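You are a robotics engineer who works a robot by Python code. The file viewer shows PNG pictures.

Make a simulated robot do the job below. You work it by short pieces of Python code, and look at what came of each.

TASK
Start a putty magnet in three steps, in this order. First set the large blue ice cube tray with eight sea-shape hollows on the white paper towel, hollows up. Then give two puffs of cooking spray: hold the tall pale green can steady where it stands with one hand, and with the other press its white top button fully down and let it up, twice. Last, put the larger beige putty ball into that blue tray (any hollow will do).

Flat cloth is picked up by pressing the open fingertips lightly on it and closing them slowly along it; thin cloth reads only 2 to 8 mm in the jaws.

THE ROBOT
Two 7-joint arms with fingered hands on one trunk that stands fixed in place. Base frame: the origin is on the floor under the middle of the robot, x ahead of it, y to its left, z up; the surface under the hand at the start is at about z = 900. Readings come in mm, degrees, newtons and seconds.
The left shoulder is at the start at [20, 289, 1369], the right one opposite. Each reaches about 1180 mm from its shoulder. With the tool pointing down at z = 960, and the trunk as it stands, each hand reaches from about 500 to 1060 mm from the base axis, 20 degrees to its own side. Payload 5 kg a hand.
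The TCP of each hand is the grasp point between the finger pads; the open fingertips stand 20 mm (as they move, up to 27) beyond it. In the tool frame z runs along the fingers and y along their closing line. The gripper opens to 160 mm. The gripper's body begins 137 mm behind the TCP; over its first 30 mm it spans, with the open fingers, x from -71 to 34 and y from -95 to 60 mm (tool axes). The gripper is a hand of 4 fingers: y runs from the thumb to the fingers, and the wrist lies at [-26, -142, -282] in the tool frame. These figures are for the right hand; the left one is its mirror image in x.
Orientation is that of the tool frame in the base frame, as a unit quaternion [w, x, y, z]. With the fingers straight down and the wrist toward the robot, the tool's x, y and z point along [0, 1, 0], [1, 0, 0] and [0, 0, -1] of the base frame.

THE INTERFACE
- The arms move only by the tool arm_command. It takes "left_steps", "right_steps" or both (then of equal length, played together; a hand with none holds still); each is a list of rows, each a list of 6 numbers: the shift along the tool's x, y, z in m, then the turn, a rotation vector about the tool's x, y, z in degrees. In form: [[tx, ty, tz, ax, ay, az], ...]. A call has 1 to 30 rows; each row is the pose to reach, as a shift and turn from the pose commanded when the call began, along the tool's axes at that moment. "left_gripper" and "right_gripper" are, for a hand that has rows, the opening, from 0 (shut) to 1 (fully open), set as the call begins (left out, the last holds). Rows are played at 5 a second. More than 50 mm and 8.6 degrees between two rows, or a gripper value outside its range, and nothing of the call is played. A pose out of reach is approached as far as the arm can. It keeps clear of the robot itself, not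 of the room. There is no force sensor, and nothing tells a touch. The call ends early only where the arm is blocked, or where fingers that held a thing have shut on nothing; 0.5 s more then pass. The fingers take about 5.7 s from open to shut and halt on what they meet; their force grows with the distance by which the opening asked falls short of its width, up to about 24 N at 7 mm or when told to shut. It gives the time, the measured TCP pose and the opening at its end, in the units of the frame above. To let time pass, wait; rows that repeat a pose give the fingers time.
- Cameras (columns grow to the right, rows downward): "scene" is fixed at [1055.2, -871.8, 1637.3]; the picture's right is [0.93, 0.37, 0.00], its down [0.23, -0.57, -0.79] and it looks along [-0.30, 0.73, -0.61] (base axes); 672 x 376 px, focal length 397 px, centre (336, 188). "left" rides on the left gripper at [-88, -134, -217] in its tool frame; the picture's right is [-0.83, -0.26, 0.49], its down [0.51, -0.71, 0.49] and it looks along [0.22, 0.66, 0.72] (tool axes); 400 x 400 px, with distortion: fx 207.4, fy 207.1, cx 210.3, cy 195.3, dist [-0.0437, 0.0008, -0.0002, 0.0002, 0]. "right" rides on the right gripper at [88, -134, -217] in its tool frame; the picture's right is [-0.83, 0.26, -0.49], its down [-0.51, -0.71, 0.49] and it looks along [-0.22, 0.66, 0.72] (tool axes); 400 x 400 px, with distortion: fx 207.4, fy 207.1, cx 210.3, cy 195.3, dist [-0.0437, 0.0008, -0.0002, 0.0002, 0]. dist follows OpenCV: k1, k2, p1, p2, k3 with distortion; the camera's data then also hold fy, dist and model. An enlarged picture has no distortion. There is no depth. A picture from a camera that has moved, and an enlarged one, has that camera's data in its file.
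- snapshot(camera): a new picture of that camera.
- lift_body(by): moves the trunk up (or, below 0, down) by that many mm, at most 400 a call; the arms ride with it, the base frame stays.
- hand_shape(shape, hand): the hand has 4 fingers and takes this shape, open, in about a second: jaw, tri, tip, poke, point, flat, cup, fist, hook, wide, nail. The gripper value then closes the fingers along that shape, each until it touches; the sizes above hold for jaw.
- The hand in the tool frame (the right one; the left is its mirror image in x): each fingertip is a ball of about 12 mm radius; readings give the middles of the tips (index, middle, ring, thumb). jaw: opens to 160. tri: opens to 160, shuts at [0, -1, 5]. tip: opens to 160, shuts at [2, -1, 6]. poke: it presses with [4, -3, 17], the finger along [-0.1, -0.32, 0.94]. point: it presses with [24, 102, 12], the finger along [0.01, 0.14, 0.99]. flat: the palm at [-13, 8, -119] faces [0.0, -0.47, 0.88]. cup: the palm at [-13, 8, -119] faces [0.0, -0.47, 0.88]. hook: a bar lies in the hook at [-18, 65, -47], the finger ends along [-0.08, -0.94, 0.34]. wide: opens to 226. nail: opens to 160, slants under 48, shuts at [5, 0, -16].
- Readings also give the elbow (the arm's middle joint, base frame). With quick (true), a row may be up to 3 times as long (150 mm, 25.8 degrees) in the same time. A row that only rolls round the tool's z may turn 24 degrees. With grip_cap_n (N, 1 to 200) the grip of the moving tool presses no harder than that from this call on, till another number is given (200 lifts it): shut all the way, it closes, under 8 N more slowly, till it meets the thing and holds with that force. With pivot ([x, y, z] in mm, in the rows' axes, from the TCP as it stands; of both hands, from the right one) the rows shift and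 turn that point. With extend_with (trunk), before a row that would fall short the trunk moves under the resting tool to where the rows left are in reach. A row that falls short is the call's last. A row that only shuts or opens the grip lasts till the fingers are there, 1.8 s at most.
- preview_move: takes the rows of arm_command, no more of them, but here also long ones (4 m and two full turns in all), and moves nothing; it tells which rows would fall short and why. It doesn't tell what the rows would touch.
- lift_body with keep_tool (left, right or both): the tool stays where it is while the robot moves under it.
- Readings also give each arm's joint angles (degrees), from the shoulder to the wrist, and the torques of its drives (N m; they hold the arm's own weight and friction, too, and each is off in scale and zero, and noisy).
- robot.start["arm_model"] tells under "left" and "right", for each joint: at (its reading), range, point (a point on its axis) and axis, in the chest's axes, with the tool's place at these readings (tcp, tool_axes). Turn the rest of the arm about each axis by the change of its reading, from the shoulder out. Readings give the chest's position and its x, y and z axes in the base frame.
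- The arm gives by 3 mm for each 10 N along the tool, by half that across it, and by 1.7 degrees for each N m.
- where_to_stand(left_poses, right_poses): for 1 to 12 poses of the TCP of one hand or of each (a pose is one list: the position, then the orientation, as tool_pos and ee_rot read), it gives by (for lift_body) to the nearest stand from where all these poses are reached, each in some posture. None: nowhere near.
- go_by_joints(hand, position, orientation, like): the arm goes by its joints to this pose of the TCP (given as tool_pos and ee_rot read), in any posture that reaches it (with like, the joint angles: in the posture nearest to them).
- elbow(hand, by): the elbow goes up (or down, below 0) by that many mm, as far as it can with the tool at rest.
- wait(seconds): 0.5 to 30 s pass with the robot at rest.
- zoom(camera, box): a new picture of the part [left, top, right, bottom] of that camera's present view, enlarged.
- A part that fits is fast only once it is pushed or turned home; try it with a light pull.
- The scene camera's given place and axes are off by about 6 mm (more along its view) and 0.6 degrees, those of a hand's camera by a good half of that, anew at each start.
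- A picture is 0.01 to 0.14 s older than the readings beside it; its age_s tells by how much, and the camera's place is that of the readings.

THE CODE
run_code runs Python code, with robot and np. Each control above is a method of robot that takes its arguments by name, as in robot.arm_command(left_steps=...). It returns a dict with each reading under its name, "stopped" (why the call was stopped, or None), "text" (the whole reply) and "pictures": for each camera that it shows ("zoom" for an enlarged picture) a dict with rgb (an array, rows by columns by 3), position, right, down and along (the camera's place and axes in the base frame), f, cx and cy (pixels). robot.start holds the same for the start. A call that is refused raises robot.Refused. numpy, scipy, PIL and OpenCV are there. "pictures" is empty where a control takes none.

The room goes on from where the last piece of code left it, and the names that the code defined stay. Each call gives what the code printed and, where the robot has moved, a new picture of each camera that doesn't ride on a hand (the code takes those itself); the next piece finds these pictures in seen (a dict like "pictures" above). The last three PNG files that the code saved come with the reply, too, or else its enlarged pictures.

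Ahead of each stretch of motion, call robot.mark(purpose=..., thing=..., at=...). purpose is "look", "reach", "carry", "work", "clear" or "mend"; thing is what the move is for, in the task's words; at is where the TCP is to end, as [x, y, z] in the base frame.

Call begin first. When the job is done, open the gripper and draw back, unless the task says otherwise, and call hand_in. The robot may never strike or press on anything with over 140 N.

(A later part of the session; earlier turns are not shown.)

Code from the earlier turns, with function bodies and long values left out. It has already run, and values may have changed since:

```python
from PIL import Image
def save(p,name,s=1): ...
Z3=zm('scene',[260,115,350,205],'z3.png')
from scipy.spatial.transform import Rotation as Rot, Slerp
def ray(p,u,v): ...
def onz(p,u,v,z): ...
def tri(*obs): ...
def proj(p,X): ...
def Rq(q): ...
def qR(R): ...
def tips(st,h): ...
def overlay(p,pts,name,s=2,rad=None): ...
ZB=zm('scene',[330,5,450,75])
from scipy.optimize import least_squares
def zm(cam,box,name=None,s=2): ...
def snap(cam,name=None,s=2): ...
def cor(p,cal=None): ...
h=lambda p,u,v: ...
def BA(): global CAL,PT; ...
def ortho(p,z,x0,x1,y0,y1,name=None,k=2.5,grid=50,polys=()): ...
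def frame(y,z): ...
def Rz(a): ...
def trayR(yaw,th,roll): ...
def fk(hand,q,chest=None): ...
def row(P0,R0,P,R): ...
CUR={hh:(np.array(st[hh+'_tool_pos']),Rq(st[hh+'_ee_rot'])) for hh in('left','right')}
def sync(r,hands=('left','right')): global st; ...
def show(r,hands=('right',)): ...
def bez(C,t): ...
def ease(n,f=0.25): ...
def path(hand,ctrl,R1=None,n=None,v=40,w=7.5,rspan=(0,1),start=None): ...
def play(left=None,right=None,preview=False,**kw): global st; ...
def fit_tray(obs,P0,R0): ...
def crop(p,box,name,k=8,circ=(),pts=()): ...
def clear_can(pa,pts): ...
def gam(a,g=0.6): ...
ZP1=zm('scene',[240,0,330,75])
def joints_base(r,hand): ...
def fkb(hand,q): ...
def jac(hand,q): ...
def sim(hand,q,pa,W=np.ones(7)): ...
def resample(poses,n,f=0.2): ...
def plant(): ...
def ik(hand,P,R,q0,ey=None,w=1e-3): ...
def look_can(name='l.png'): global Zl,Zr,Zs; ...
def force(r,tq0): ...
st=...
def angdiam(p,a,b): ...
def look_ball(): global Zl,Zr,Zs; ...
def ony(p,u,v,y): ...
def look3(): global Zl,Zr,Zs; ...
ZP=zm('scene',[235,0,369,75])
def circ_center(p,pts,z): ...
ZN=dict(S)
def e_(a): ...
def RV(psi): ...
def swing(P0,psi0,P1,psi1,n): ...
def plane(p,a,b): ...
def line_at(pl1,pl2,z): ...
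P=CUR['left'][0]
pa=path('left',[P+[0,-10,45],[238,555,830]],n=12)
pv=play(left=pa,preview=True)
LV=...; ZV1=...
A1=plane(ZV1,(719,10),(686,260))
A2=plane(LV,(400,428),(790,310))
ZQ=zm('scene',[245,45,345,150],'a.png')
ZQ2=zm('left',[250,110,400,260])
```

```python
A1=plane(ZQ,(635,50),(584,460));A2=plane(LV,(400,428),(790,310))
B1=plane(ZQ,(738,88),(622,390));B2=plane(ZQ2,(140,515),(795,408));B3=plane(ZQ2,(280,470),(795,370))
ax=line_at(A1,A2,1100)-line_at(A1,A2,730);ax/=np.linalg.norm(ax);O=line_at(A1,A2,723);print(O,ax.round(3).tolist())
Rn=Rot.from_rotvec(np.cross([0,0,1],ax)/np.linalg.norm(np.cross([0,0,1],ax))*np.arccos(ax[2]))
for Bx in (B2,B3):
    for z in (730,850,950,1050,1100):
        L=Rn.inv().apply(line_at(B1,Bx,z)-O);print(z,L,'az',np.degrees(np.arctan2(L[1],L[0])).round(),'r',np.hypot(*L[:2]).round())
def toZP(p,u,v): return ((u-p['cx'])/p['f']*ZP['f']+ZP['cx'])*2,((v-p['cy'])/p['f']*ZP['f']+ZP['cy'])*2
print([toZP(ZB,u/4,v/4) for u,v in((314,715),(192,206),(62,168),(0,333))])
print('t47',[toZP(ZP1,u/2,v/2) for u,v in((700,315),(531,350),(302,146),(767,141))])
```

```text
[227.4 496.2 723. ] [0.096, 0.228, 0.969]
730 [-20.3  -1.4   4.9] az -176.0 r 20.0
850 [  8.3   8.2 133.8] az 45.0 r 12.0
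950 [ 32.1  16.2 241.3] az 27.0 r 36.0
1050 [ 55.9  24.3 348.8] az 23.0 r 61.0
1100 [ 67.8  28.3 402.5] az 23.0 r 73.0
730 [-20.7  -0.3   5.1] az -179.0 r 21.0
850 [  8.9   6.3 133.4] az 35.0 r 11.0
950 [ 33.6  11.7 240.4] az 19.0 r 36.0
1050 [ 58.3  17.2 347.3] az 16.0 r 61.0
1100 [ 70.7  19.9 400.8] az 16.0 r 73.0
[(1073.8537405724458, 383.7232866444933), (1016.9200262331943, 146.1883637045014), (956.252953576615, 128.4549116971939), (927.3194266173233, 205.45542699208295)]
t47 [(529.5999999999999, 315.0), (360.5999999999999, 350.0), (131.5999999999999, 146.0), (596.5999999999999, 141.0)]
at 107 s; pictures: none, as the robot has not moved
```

```python
VO={'t0':dict(neck=(362,430,12),bend=(447,487,6),stip=(650,368,25),htip=(800,155,25),droop=(1074,384,2),lleaf=(170,155,40)),
't97':dict(neck=(416,395,10),bend=(593,372,2),stip=(798,223,2),hook=(655,180,3),ltip=(146,186,2),lleaf=(178,130,8)),
't47':dict(neck=(361,350,10),bend=(530,315,2),ltip=(132,146,3),hook=(597,141,3)),
'now':dict(stip=(977,308,2),htip=(1100,102,2),droop=(1163,291,2),hook=(836,220,2),lleaf=(350,114,2))}
AXO={'t0':[(Z3,100+215/2,150/2),(Z3,100+210/2,5),(ZP,369/2,740/2)],'t97':[(ZN,441/2,250/2),(ZN,436/2,100/2),(ZP,422/2,740/2)],'t47':[(ZP1,543/2,700/2)]}
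RIM={'t0':onz(cor(Z3),100+223/2,167/2,723),'t97':onz(cor(ZN),436/2,259/2,723)}
nm=['neck','bend','stip','htip','droop','hook','ltip','lleaf']
X0=np.array([[0,0,420],[72,27,420],[170,60,480],[200,80,540],[240,100,460],[100,30,500],[-90,-60,490],[-80,-50,530]],float)
def unpack(x):
    po={'now':(O,Rn)}
    for i,k in enumerate(('t0','t97','t47')): po[k]=(x[6*i:6*i+3],Rot.from_rotvec(np.r_[x[6*i+3:6*i+5],0])*Rot.from_rotvec([0,0,x[6*i+5]]))
    return po,dict(zip(nm,x[18:].reshape(-1,3)))
cZP=cor(ZP)
def res(x):
    po,X=unpack(x);r=[]
    for k in VO:
        for n,(u,v,s_) in VO[k].items(): r+=list((2*proj(cZP,po[k][0]+po[k][1].apply(X[n]))[0]-[u,v])/([3,s_] if n=='neck' else [s_,min(s_,8)] if n in('stip','htip') else s_))
    for k in AXO:
        for p,u,v in AXO[k]:
            o,d=ray(cor(p),u,v);n=np.cross(d,po[k][1].apply([0,0,1]));r.append((po[k][0]-o)@n/np.linalg.norm(n)/1.5)
    for k in RIM: r+=list((po[k][0][:2]-RIM[k][:2])/7)
    r+=list((po['t47'][0]-[200,520,720])/40)
    r+=list(X['neck'][:2]/2)
    b=O+Rn.apply(X['bend']);r+=[(b@B1[0]-B1[1])/1.5,(b@B2[0]-B2[1])/4]
    return np.array(r)
for y0 in (-50,-20):
    x0=np.r_[RIM['t0'],0,0,np.radians(y0),RIM['t97'],0,0,np.radians(30),200,520,720,-.1,-.05,np.radians(30),X0.ravel()]
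    s=least_squares(res,x0,x_scale='jac');po,X=unpack(s.x);sd=np.sqrt(np.diag(np.linalg.pinv(s.jac.T@s.jac)))
    print('cost',s.cost,np.abs(s.fun).max())
    for i,k in enumerate(('t0','t97','t47')):
        a=po[k][1].apply([0,0,1]);print(k,po[k][0],'lean',np.degrees(np.arccos(a[2])).round(1),'toward',np.degrees(np.arctan2(a[1],a[0])).round(),'spin',np.degrees(s.x[6*i+5]).round(),'sd',sd[6*i:6*i+3],np.degrees(sd[6*i+3:6*i+6]),'total from now',np.degrees((po[k][1]*Rn.inv()).magnitude()).round())
    print({k:v.round().tolist() for k,v in X.items()})
print(RIM)
```

```text
cost 8.07723392368009 1.5909352338412872
t0 [211.3 477.6 737.6] lean 4.3 toward -12.0 spin -56.0 sd [3.8 6.  8.6] [1.6 0.9 2.1] total from now 57.0
t97 [229.9 488.8 729.9] lean 21.5 toward 111.0 spin -1.0 sd [3.6 5.9 4.3] [2.4 1.3 2.7] total from now 15.0
t47 [158.9 561.7 724.9] lean 21.9 toward 110.0 spin -3.0 sd [12.7 20.1  7.9] [2.7 1.3 3.3] total from now 16.0
{'neck': [-0.0, 1.0, 396.0], 'bend': [70.0, 27.0, 406.0], 'stip': [134.0, 91.0, 469.0], 'htip': [153.0, 141.0, 550.0], 'droop': [163.0, 239.0, 476.0], 'hook': [65.0, 95.0, 488.0], 'ltip': [-226.0, 141.0, 503.0], 'lleaf': [-83.0, -47.0, 498.0]}
cost 14.998144261102512 3.3156572099843657
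t0 [210.9 477.  720.7] lean 3.1 toward 39.0 spin -57.0 sd [3.8 5.9 8.1] [1.8 1.  2.6] total from now 58.0
t97 [223.9 498.8 722.7] lean 9.4 toward 102.0 spin 4.0 sd [3.5 5.6 1.9] [0.1 0.2 0.1] total from now 9.0
t47 [179.7 547.  725.9] lean 8.5 toward 109.0 spin 5.0 sd [17.6 25.2  8.5] [0.3 0.7 0.1] total from now 11.0
{'neck': [2.0, 1.0, 403.0], 'bend': [68.0, 30.0, 413.0], 'stip': [130.0, 99.0, 467.0], 'htip': [151.0, 148.0, 550.0], 'droop': [160.0, 247.0, 475.0], 'hook': [689.0, -1399.0, 636.0], 'ltip': [518.0, -1128.0, 603.0], 'lleaf': [-73.0, -64.0, 500.0]}
{'t0': array([214.1, 479. , 723. ]), 't97': array([225.9, 489.2, 723. ])}
at 107 s; pictures: none, as the robot has not moved
```

```python
psi=158
RG0=Rn*RV(psi);PG0=O+118*ax-RG0.apply([0,0,1])
a0=np.array([0.05,0.0,1]);a0/=np.linalg.norm(a0)
Rt0_=Rot.from_rotvec(np.cross([0,0,1],a0))*Rz(-56)
O1=np.array([213.5,478.5,738.])
RG1=Rt0_*RV(psi);PG1=O1+118*a0-RG1.apply([0,0,1])
pa=path('left',[PG0],RG0,n=8);pb=path('left',[PG0+[0,0,10],PG1],RG1,n=20,start=pa[-1]);pc=path('left',[PG1-RG1.apply([0,0,100])],n=4,start=pb[-1])
al=pa+pb+pc;o=sim('left',st['left_joint angles'],al)
for i in (3,7,12,17,22,27,31):
    q,e=o[i];print(i,'tcp',al[i][0],'q',q,'elbow',e,'wrist',fkb('left',q)[2][5])
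play(left=pa+pb+pc[-1:],preview=True)
print([R.inv().apply(O+(P[2]-723)/ax[2]*ax-P).round().tolist() for P,R in pa])
```

```text
3 tcp [238.9 538.9 833.7] q [  85.2   13.8  -11.2   72.2   -7.5 -105.3 -109.8] elbow [ 447.9  404.8 1177.5] wrist [552.1 514.5 791.8]
7 tcp [239.7 522.7 837.3] q [  82.6   17.4   -8.7   67.9   -3.9 -113.  -113.2] elbow [ 436.7  430.4 1158.8] wrist [550.2 539.  775.4]
12 tcp [237.4 517.5 843.9] q [  85.9   12.5   -9.3   74.8   -8.2 -106.7 -111.9] elbow [ 451.5  393.5 1182.4] wrist [548.  484.6 789.9]
17 tcp [230.5 501.9 850.2] q [  90.1    1.5   -9.    87.6  -15.3  -94.3 -106.7] elbow [ 466.6  308.3 1214.1] wrist [517.1 373.3 808.1]
22 tcp [223.2 485.7 854.2] q [ 91.8 -10.6  -7.8  98.7 -21.7 -83.2 -98.8] elbow [ 460.9  213.7 1227.7] wrist [456.  273.7 817.8]
27 tcp [219.6 477.5 855.8] q [ 91.8 -17.1  -7.2 103.6 -24.8 -78.2 -93.9] elbow [ 449.3  164.4 1227.1] wrist [416.  231.4 819.7]
31 tcp [240.4 379.7 854.8] q [ 92.7 -22.5  -0.9  97.6 -18.6 -86.7 -91.9] elbow [ 434.1  120.7 1232.7] wrist [436.8 133.6 818.6]
29 rows: every row is in reach
left fingertips at the last pose, as now bent (base frame): [[162.0, 369.0, 870.0], [160.0, 369.0, 840.0], [159.0, 363.0, 810.0], [319.0, 402.0, 851.0]]
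[[0.0, 25.0, -20.0], [1.0, 23.0, -16.0], [2.0, 19.0, -12.0], [2.0, 14.0, -8.0], [2.0, 10.0, -5.0], [1.0, 5.0, -2.0], [0.0, 1.0, 0.0], [0.0, -0.0, 1.0]]
at 107 s; pictures: scene
```

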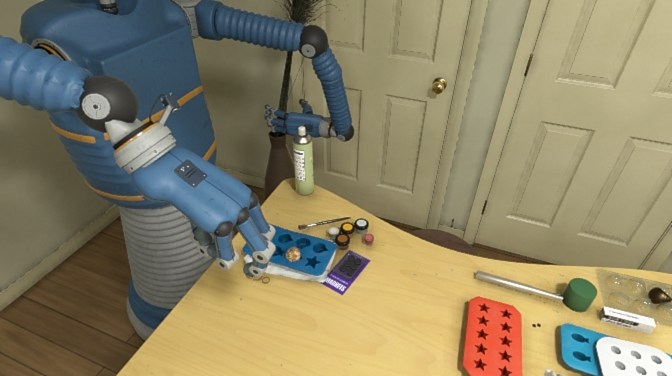

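```python
psi=155
RG0=Rn*RV(psi);PG0=O+118*ax-RG0.apply([0,0,1])
robot.mark(purpose='mend',thing='dry grass in the floor vase, turned by my arm',at=list(PG0))
r=play(left=path('left',[PG0],RG0,n=8),left_gripper=0.5)
LV=snap('left','l.png');ZQ=zm('scene',[245,45,345,150],'a.png');ZQ3=zm('left',[160,160,300,300]);overlay(cor(ZQ3),tips(st,'left'),'b.png',2,12)
```

```text
t 109.0 stopped None chest [8.5, -0.1, 1248.6]
left [239.6, 523.1, 836.5] [0.063, -0.669, 0.24, 0.701] gap 79.7 err [-0.1  0.4 -0.8] [-0.29, 0.07, 0.06]
  tips [[-10.9, 51.5, 6.2], [19.2, 51.5, 5.6], [48.7, 52.9, 0.1], [-0.2, -53.4, 4.8]] 
  base [[214.0, 483.1, 860.0], [211.6, 475.8, 830.8], [213.1, 465.4, 802.7], [257.1, 572.0, 823.2]]
  q [83.9, 16.5, -8.5, 70.9, -6.2, -110.1, -113.8] elbow [439.2, 420.1, 1168.1] 
  tq [35.46, -5.42, -3.77, -5.37, -1.29, -6.26, -0.2]
at 109 s; pictures: scene, l.png, a.png, b.png
```

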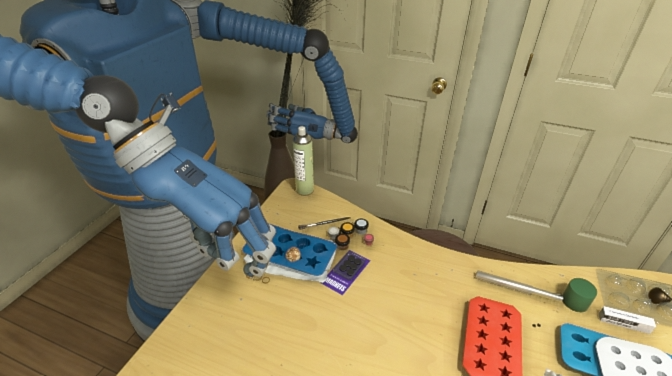

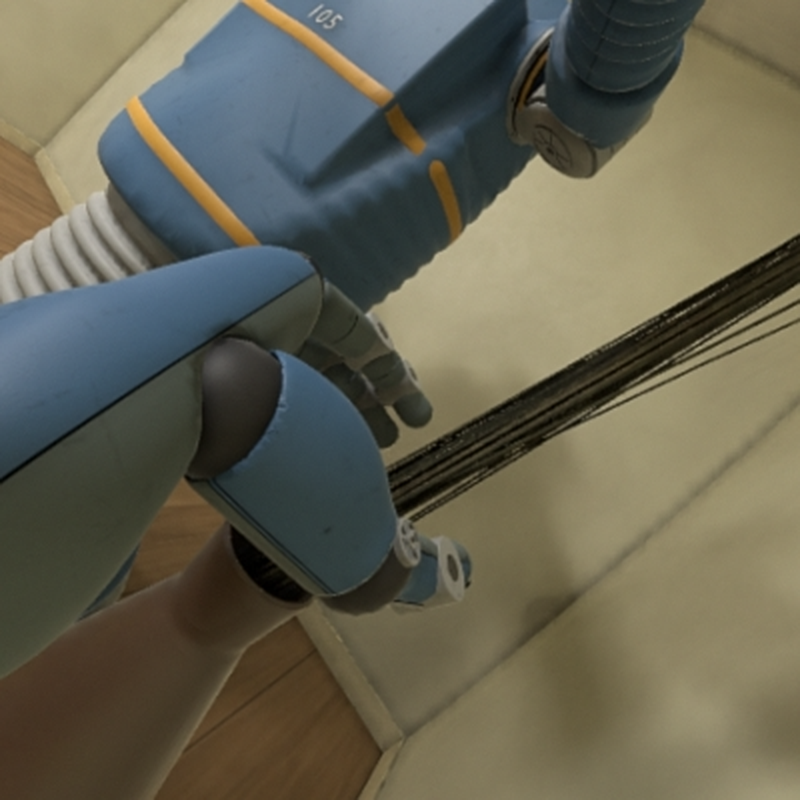

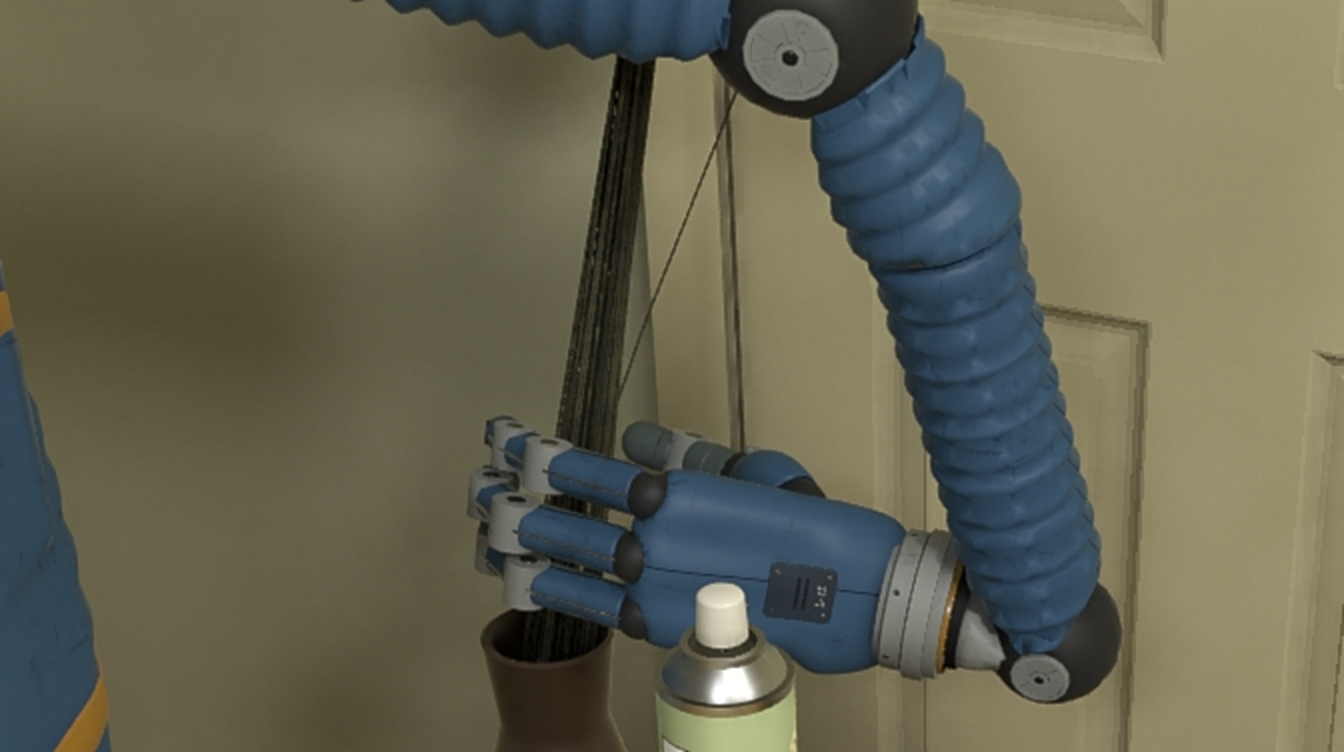

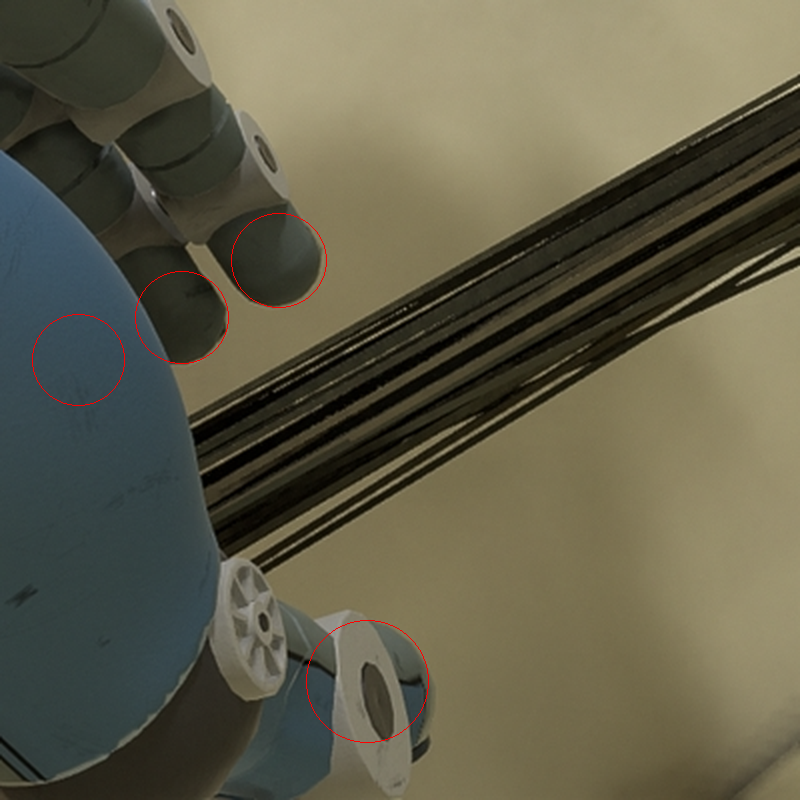

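```python
A2=plane(ZQ3,(215,482),(790,155));Xb=line_at(A1,A2,837);Lb=Rq(st['left_ee_rot']).inv().apply(Xb-st['left_tool_pos']);print(Xb,Lb)
PG0=CUR['left'][0]+RG0.apply([0,np.clip(Lb[1]+1,-8,8),np.clip(Lb[2]-1,-8,8)])
r=play(left=path('left',[PG0],n=3)+[(PG0,RG0)]*7,left_gripper=0.12,grip_cap_n=14)
LV=snap('left','l.png');ZQ=zm('scene',[245,45,345,150],'a.png');ZQ3=zm('left',[160,160,300,300],'b.png')
```

```text
[238.8 522.9 837. ] [-0.4  0.6  0.6]
t 112.1 stopped None chest [8.4, -0.0, 1248.6]
left [240.3, 522.6, 836.6] [0.064, -0.668, 0.241, 0.701] gap 23.8 err [ 0.9  1.5 -1.2] [-0.29, 0.13, -0.12]
  tips [[-10.6, 21.2, 5.9], [19.3, 21.0, 6.2], [48.9, 20.3, 0.5], [-0.3, -26.2, 4.4]] 
  base [[227.3, 509.0, 852.2], [224.1, 502.4, 823.2], [226.6, 493.7, 794.4], [247.1, 547.5, 830.2]]
  q [83.9, 16.5, -8.4, 70.9, -6.2, -110.2, -113.9] elbow [439.2, 420.1, 1168.1] 
  tq [36.0, -4.49, -2.72, -5.12, -0.87, -6.11, 0.42]
at 112 s; pictures: scene, l.png, a.png, b.png
```

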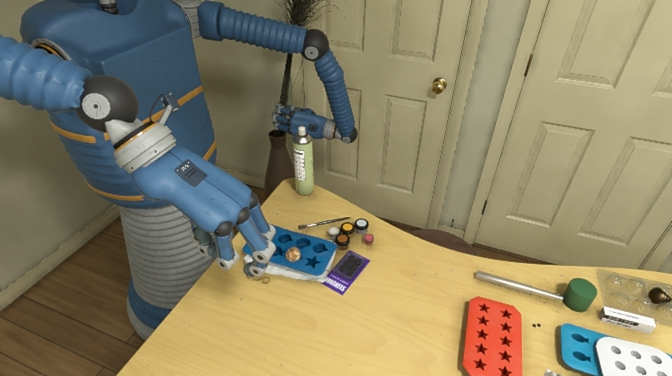

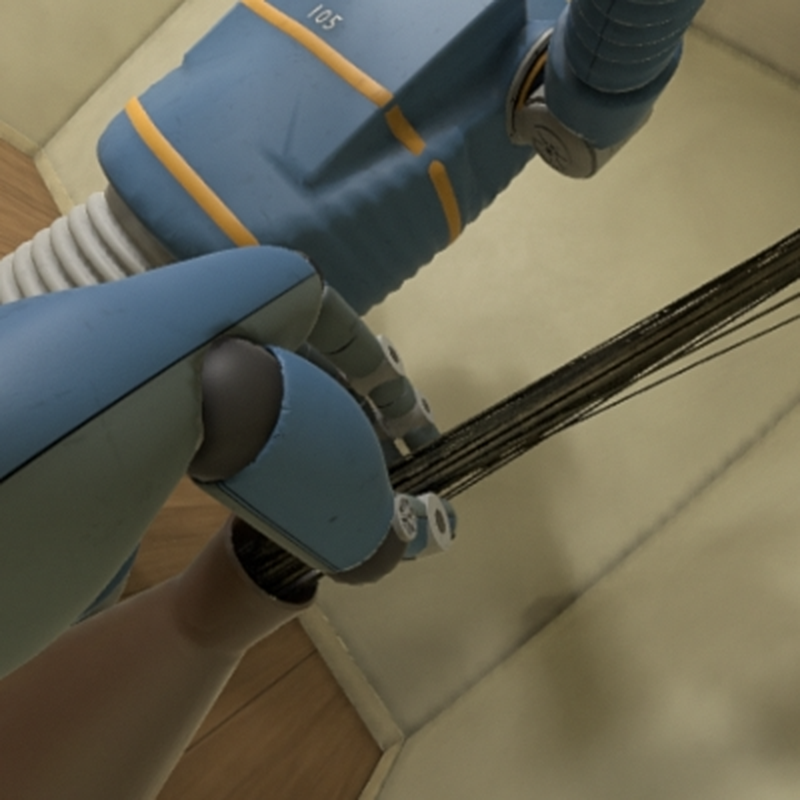

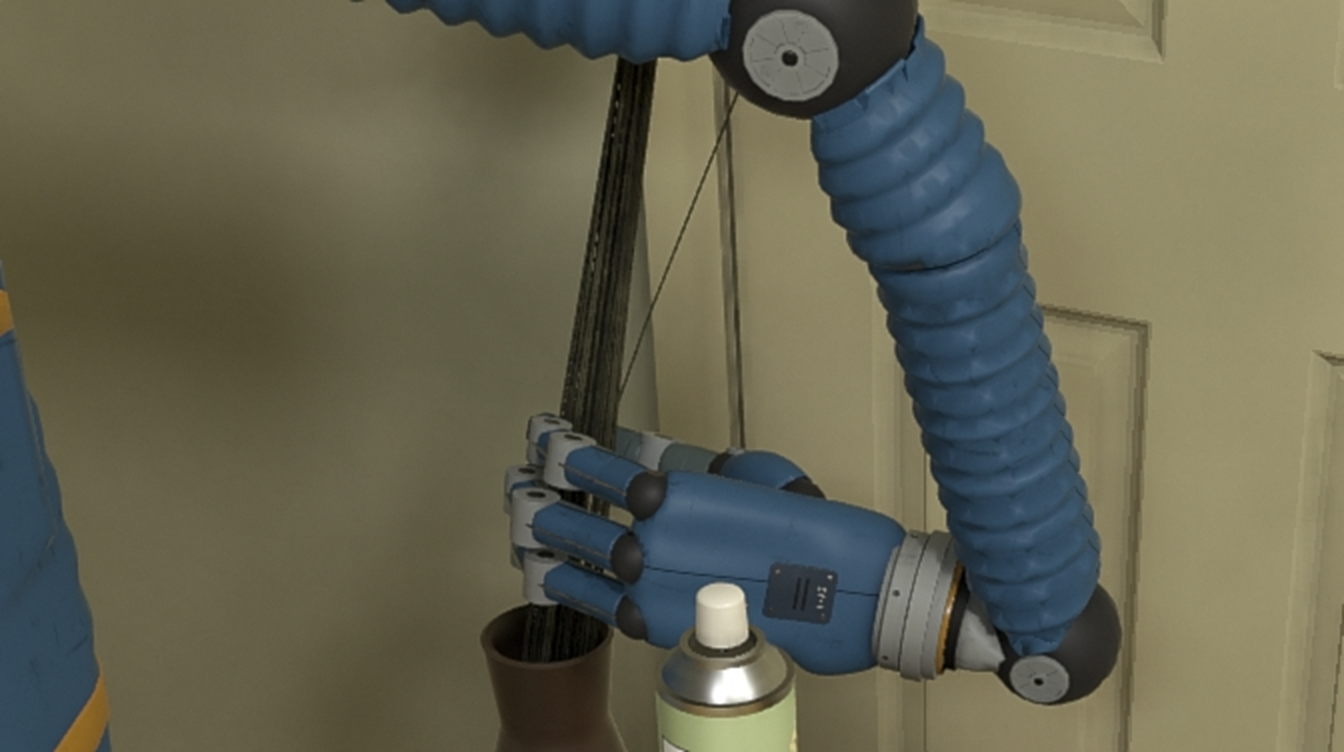

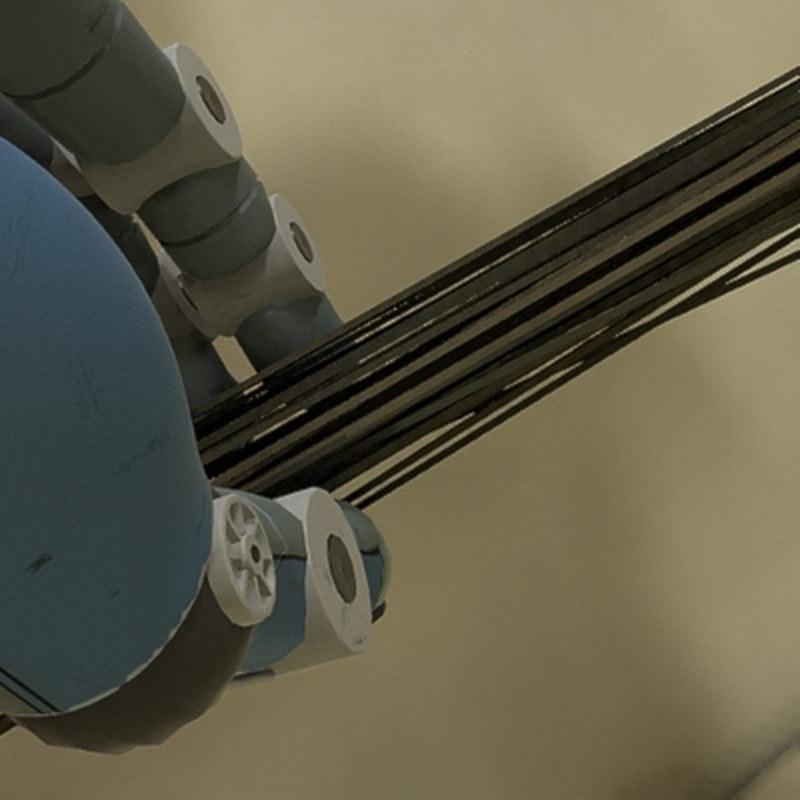

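```python
a0=np.array([0.04,0.0,1]);a0/=np.linalg.norm(a0)
Rt0_=Rot.from_rotvec(np.cross([0,0,1],a0))*Rz(-56)
O1=np.array([218,484,736.])
RG1=Rt0_*RV(psi);PG1=O1+118*a0-RG1.apply([0,-2.5,1])
pb=path('left',[PG0+[0,0,10],PG1],RG1,n=20)
half=resample([CUR['left']]+pb[:10],10)
robot.mark(purpose='mend',thing='dry grass in the floor vase, turned by my arm',at=list(PG1))
r=play(left=half)
LV=snap('left','l.png');ZQ=zm('scene',[245,45,345,150],'a.png');ZPn=zm('scene',[235,0,369,75],'b.png')
```

```text
t 114.5 stopped None chest [8.1, -2.6, 1247.1]
left [230.7, 504.4, 848.2] [0.267, -0.616, 0.366, 0.645] gap 23.4 err [-0.1  0.7 -1.3] [0.04, 0.09, -0.21]
  tips [[-10.6, 21.2, 5.9], [18.2, 19.4, 6.0], [48.0, 19.5, 0.3], [-1.5, -26.1, 4.5]] 
  base [[211.4, 497.7, 861.6], [209.9, 495.8, 832.8], [210.3, 488.0, 803.5], [248.9, 523.6, 845.8]]
  q [90.7, 0.2, -9.0, 90.3, -17.3, -91.2, -106.1] elbow [466.0, 297.6, 1220.8] 
  tq [36.18, -6.2, -6.27, 2.93, -1.18, -7.08, 0.31]
at 115 s; pictures: scene, l.png, a.png, b.png
```

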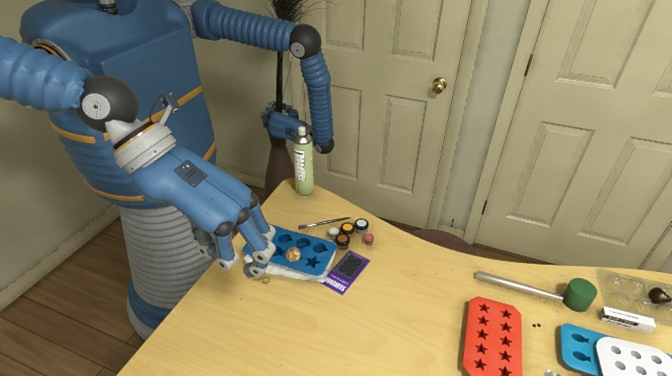

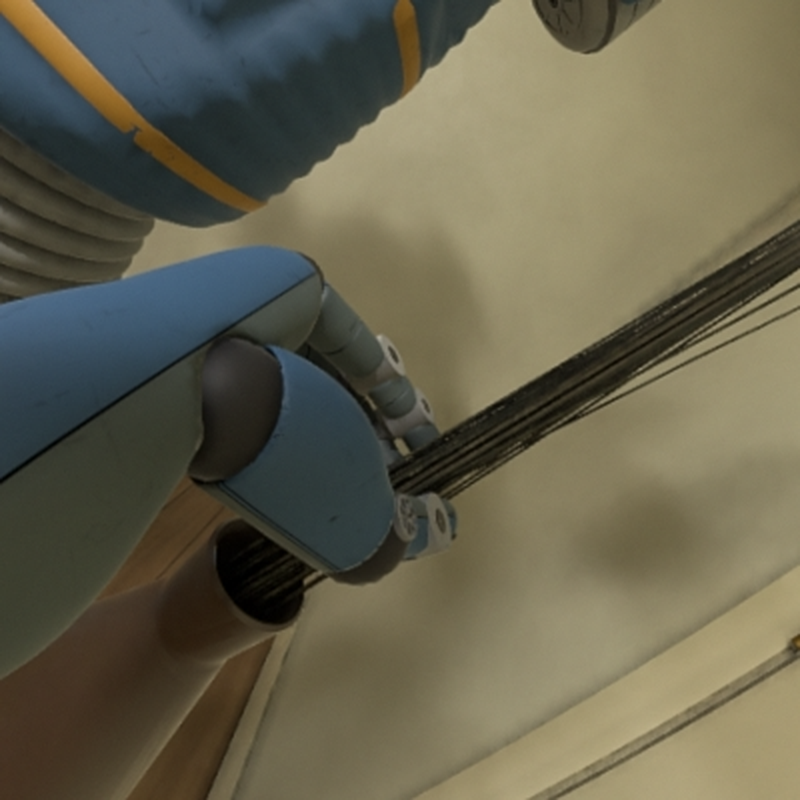

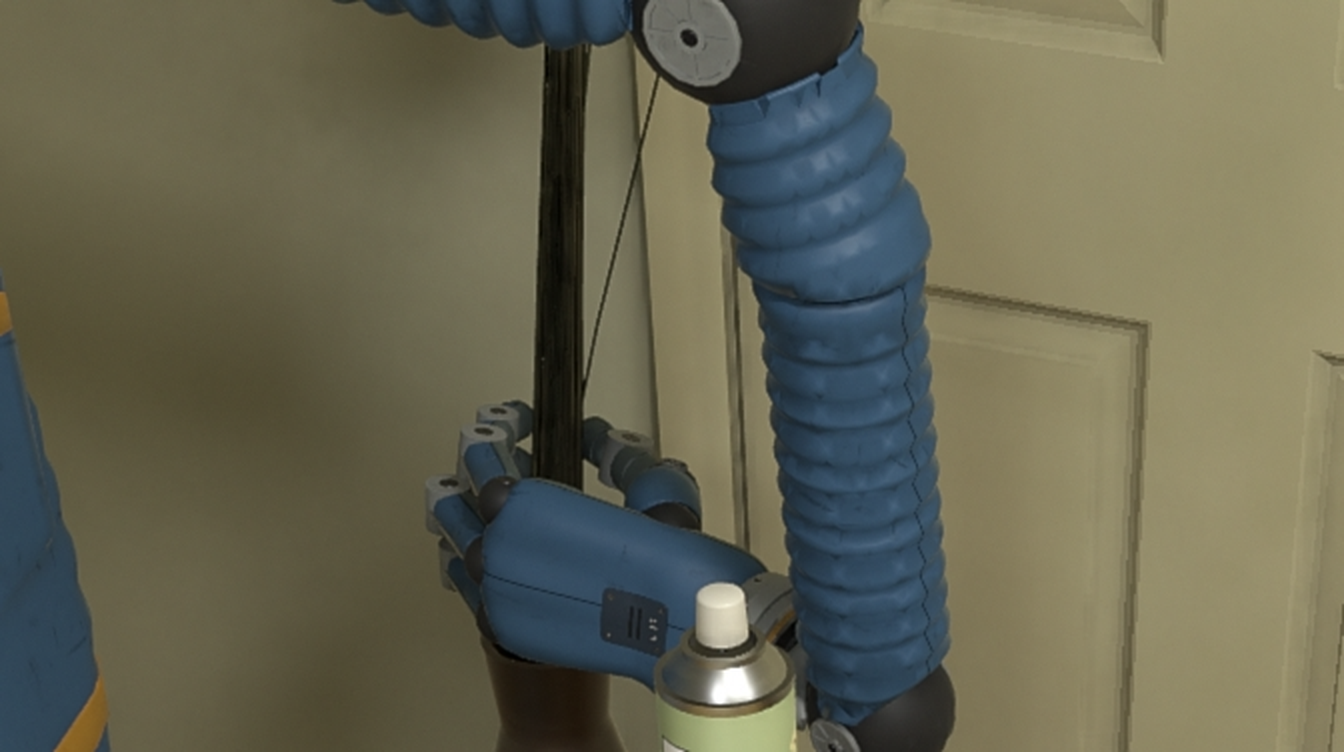

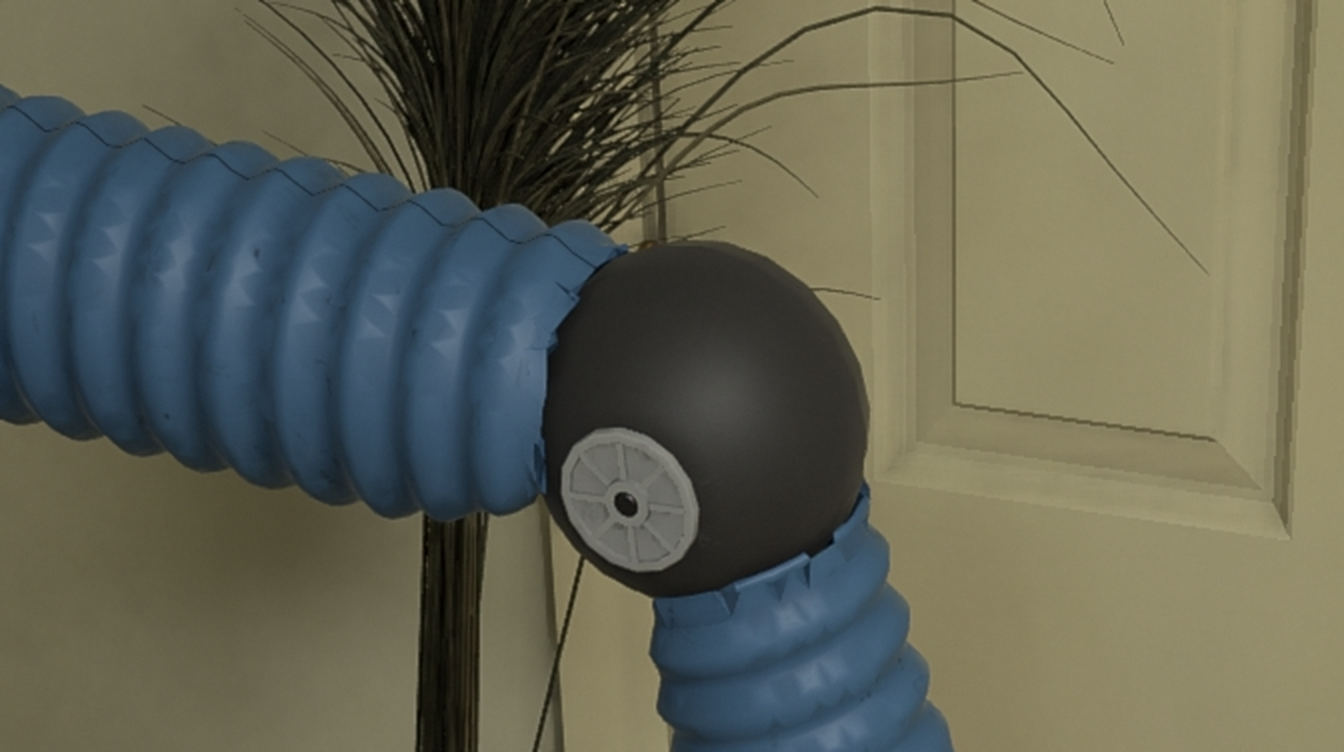

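```python
stH=st
r=play(left=resample([CUR['left']]+pb[10:],10))
LV=snap('left','l.png');ZQ=zm('scene',[245,45,345,150],'a.png');ZPn=zm('scene',[235,0,369,75],'b.png')
```

```text
t 117.2 stopped None chest [7.9, -3.4, 1250.1]
left [220.8, 484.3, 854.9] [0.45, -0.527, 0.467, 0.549] gap 23.2 err [0.4 1.7 0.9] [0.11, -0.04, 0.12]
  tips [[-10.6, 21.2, 5.9], [18.9, 20.8, 5.5], [48.0, 19.5, 0.3], [-0.5, -27.4, 3.8]] 
  base [[199.4, 486.7, 866.4], [198.7, 486.5, 836.9], [199.6, 481.6, 807.7], [247.3, 492.4, 854.4]]
  q [91.9, -11.3, -1.7, 105.6, -33.4, -78.8, -85.6] elbow [461.0, 202.0, 1228.5] 
  tq [31.51, -6.56, -3.67, 6.69, 0.17, -7.48, -0.02]
at 117 s; pictures: scene, l.png, a.png, b.png
```

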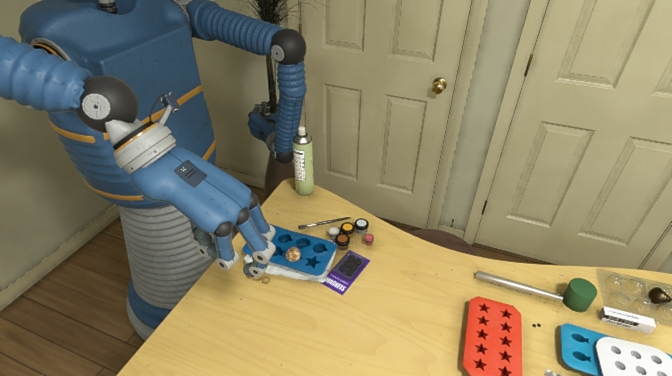

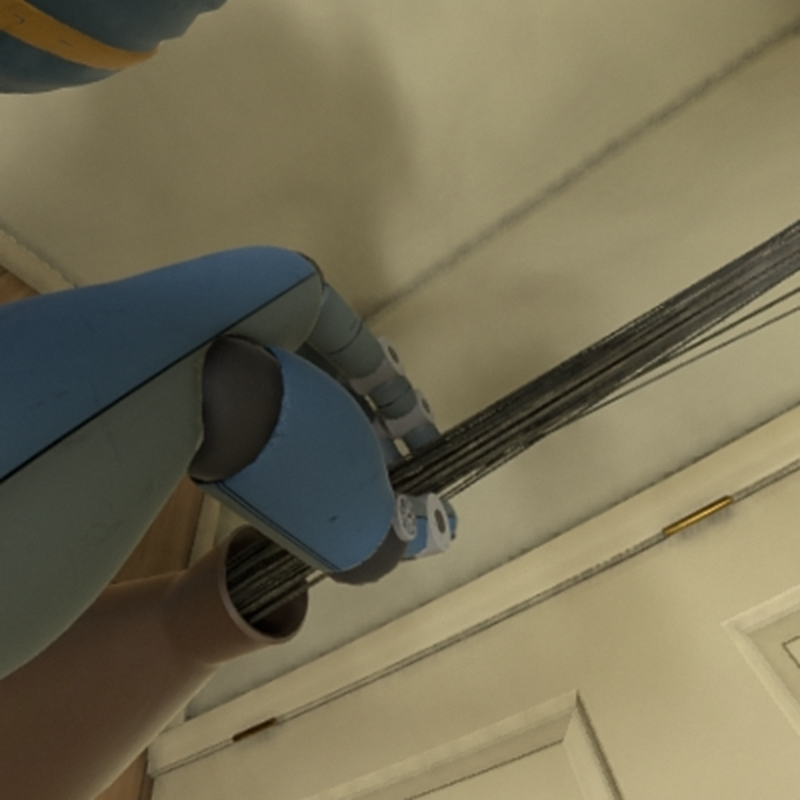

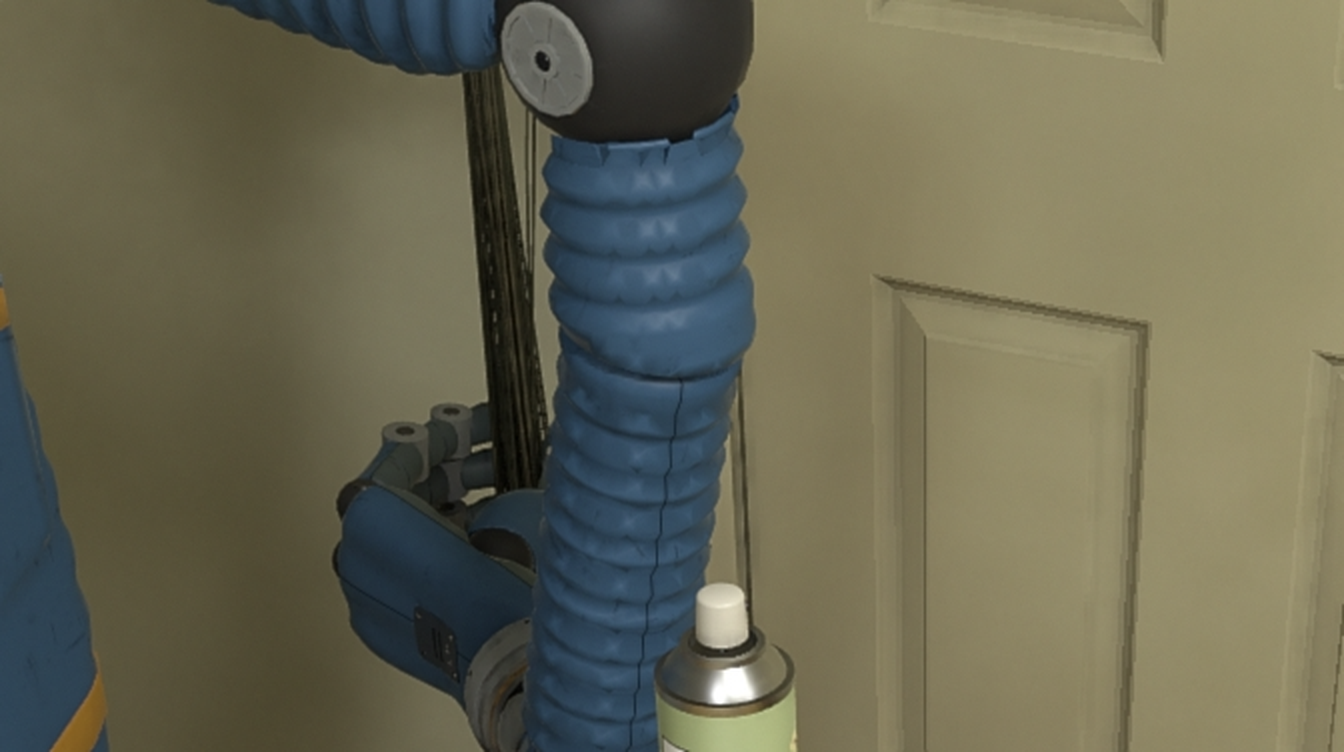

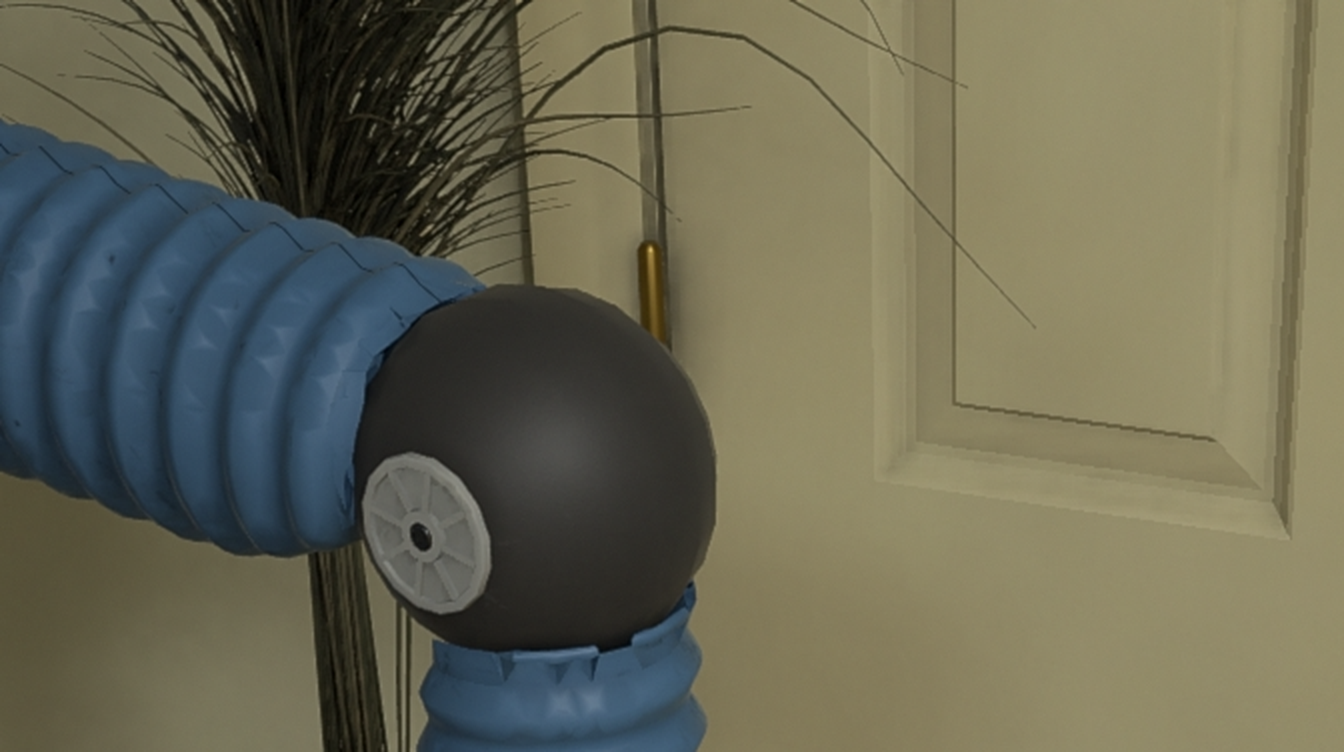

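```python
a1=np.array([0.085,-0.008,1]);a1/=np.linalg.norm(a1)
Rt1_=Rot.from_rotvec(np.cross([0,0,1],a1))*Rz(-56)
O2=np.array([217,482,722.])
RG2=Rt1_*RV(psi);PG2=O2+118*a1-RG2.apply([0,-2.5,1])
ZQa=zm('left',[160,160,300,300])
r=play(left=path('left',[PG2],RG2,n=6))
ZQb=zm('left',[160,160,300,300]);Image.fromarray(gam(np.concatenate([ZQa['rgb'],ZQb['rgb']],1))).resize((1400,700),Image.LANCZOS).save('a.png')
LV=snap('left','l.png');ZPn=zm('scene',[235,0,369,75],'b.png')
```

```text
t 118.7 stopped None chest [7.4, -4.0, 1250.2]
left [224.0, 480.1, 842.3] [0.445, -0.511, 0.475, 0.562] gap 23.2 err [-0.7  0.4  2.5] [0.37, -0.13, -0.24]
  tips [[-10.6, 21.2, 5.9], [18.9, 20.8, 5.5], [48.0, 19.5, 0.3], [-0.9, -27.2, 4.0]] 
  base [[203.1, 482.5, 854.7], [201.1, 482.6, 825.3], [200.8, 478.1, 796.0], [250.3, 488.2, 841.2]]
  q [89.1, -11.4, -1.9, 102.4, -33.3, -81.4, -86.7] elbow [458.2, 203.6, 1210.3] 
  tq [30.19, -4.22, 0.13, 3.01, 0.06, -3.81, -0.72]
at 119 s; pictures: scene, a.png, l.png, b.png
```

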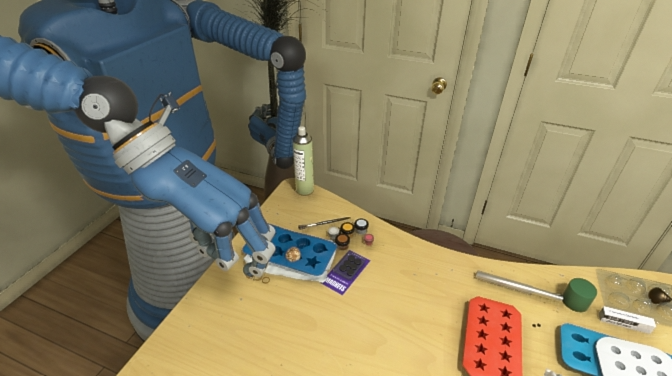

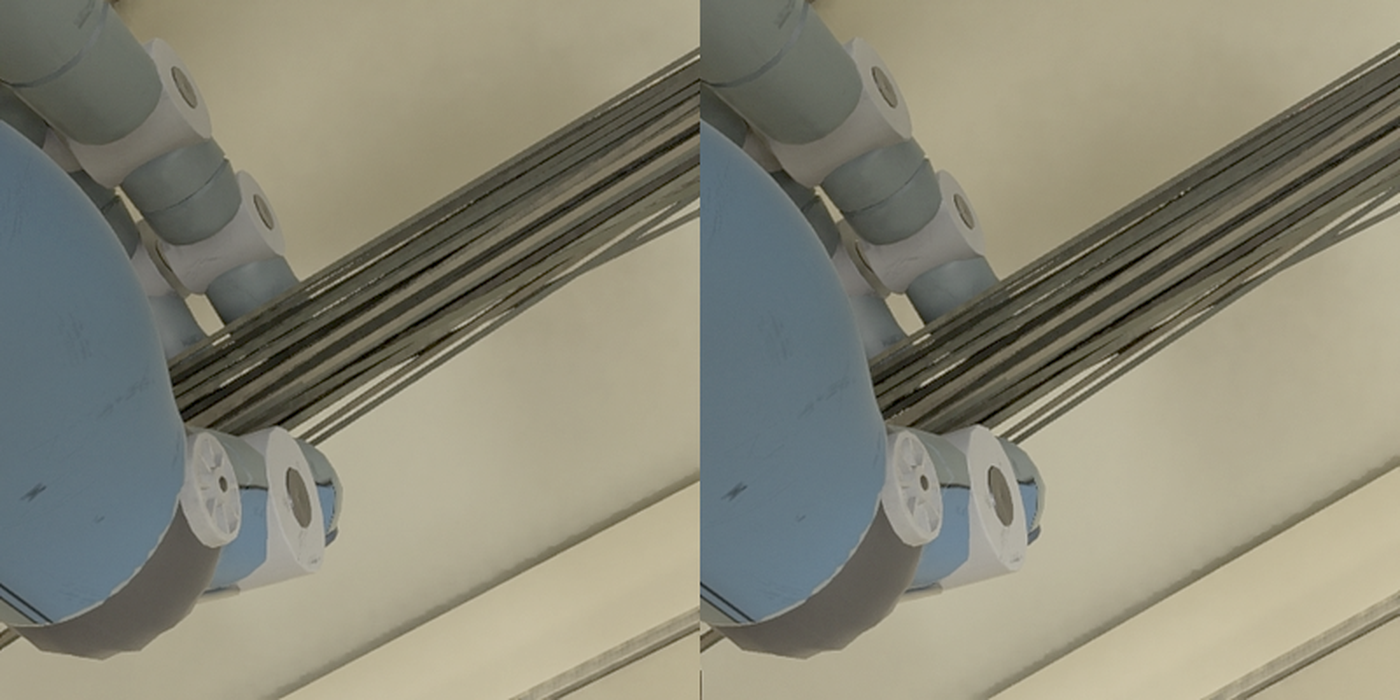

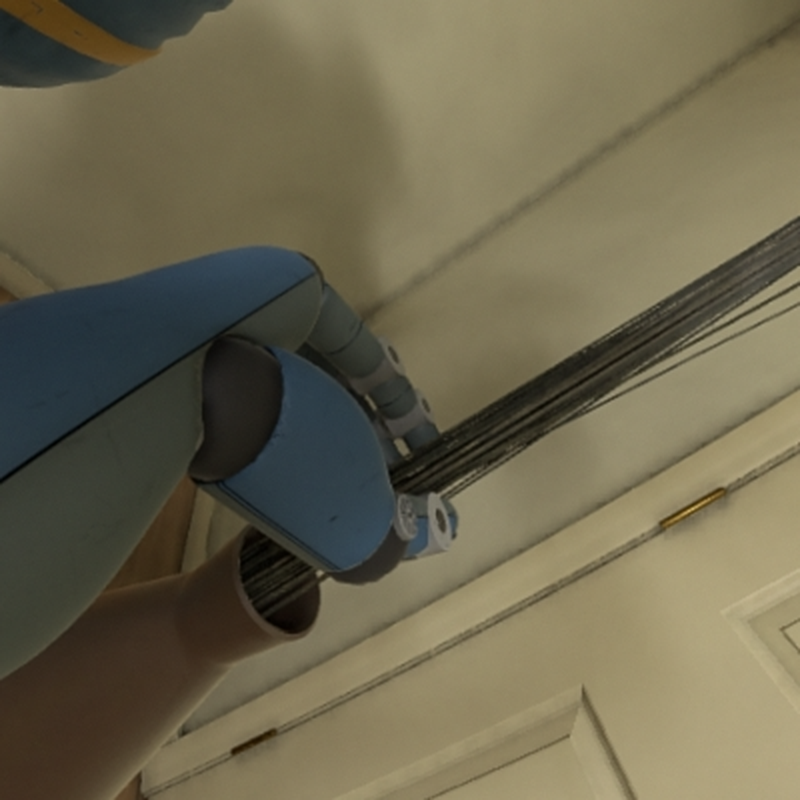

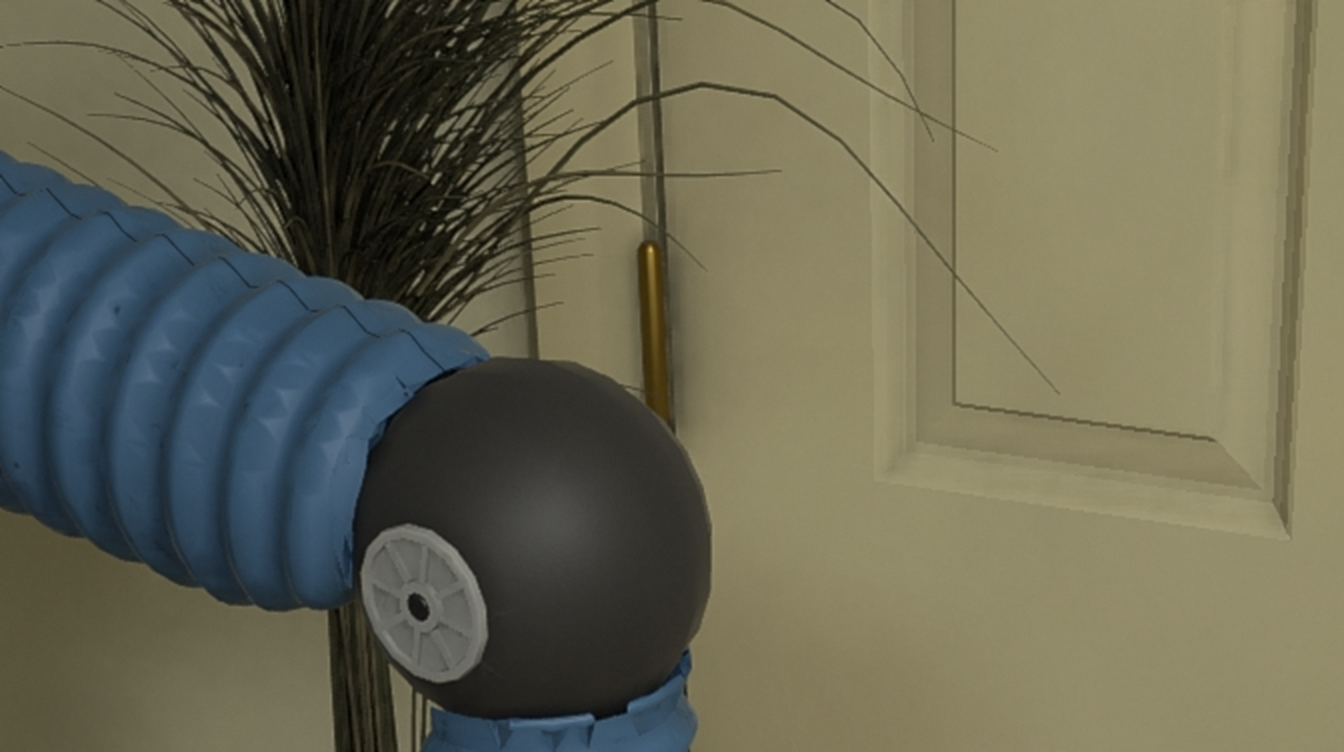

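```python
robot.mark(purpose='clear',thing='dry grass in the floor vase',at=list(PG2-RG2.apply([0,0,100])))
r=play(left=[(PG2+[0,0,2],RG2)]*5,left_gripper=0.3)
LV=snap('left','l.png');ZPn=zm('scene',[235,0,369,75],'b.png');ZQ=zm('scene',[225,65,305,150],'a.png')
```

```text
t 119.9 stopped None chest [7.7, -3.6, 1250.0]
left [223.8, 478.5, 841.7] [0.442, -0.513, 0.474, 0.563] gap 48.2 err [-0.9 -1.2 -0.1] [0.21, -0.09, 0.18]
  tips [[-10.2, 35.7, 6.9], [18.7, 36.1, 5.8], [47.3, 35.9, 0.8], [-0.5, -38.1, 4.1]] 
  base [[188.4, 479.5, 854.9], [185.8, 478.7, 826.1], [184.4, 474.1, 797.5], [260.7, 488.6, 839.2]]
  q [89.0, -11.2, -1.9, 102.1, -33.0, -81.7, -87.0] elbow [457.6, 200.5, 1209.9] 
  tq [30.29, -6.48, -2.76, 8.01, -0.11, -6.47, -0.21]
at 120 s; pictures: scene, l.png, b.png, a.png
```

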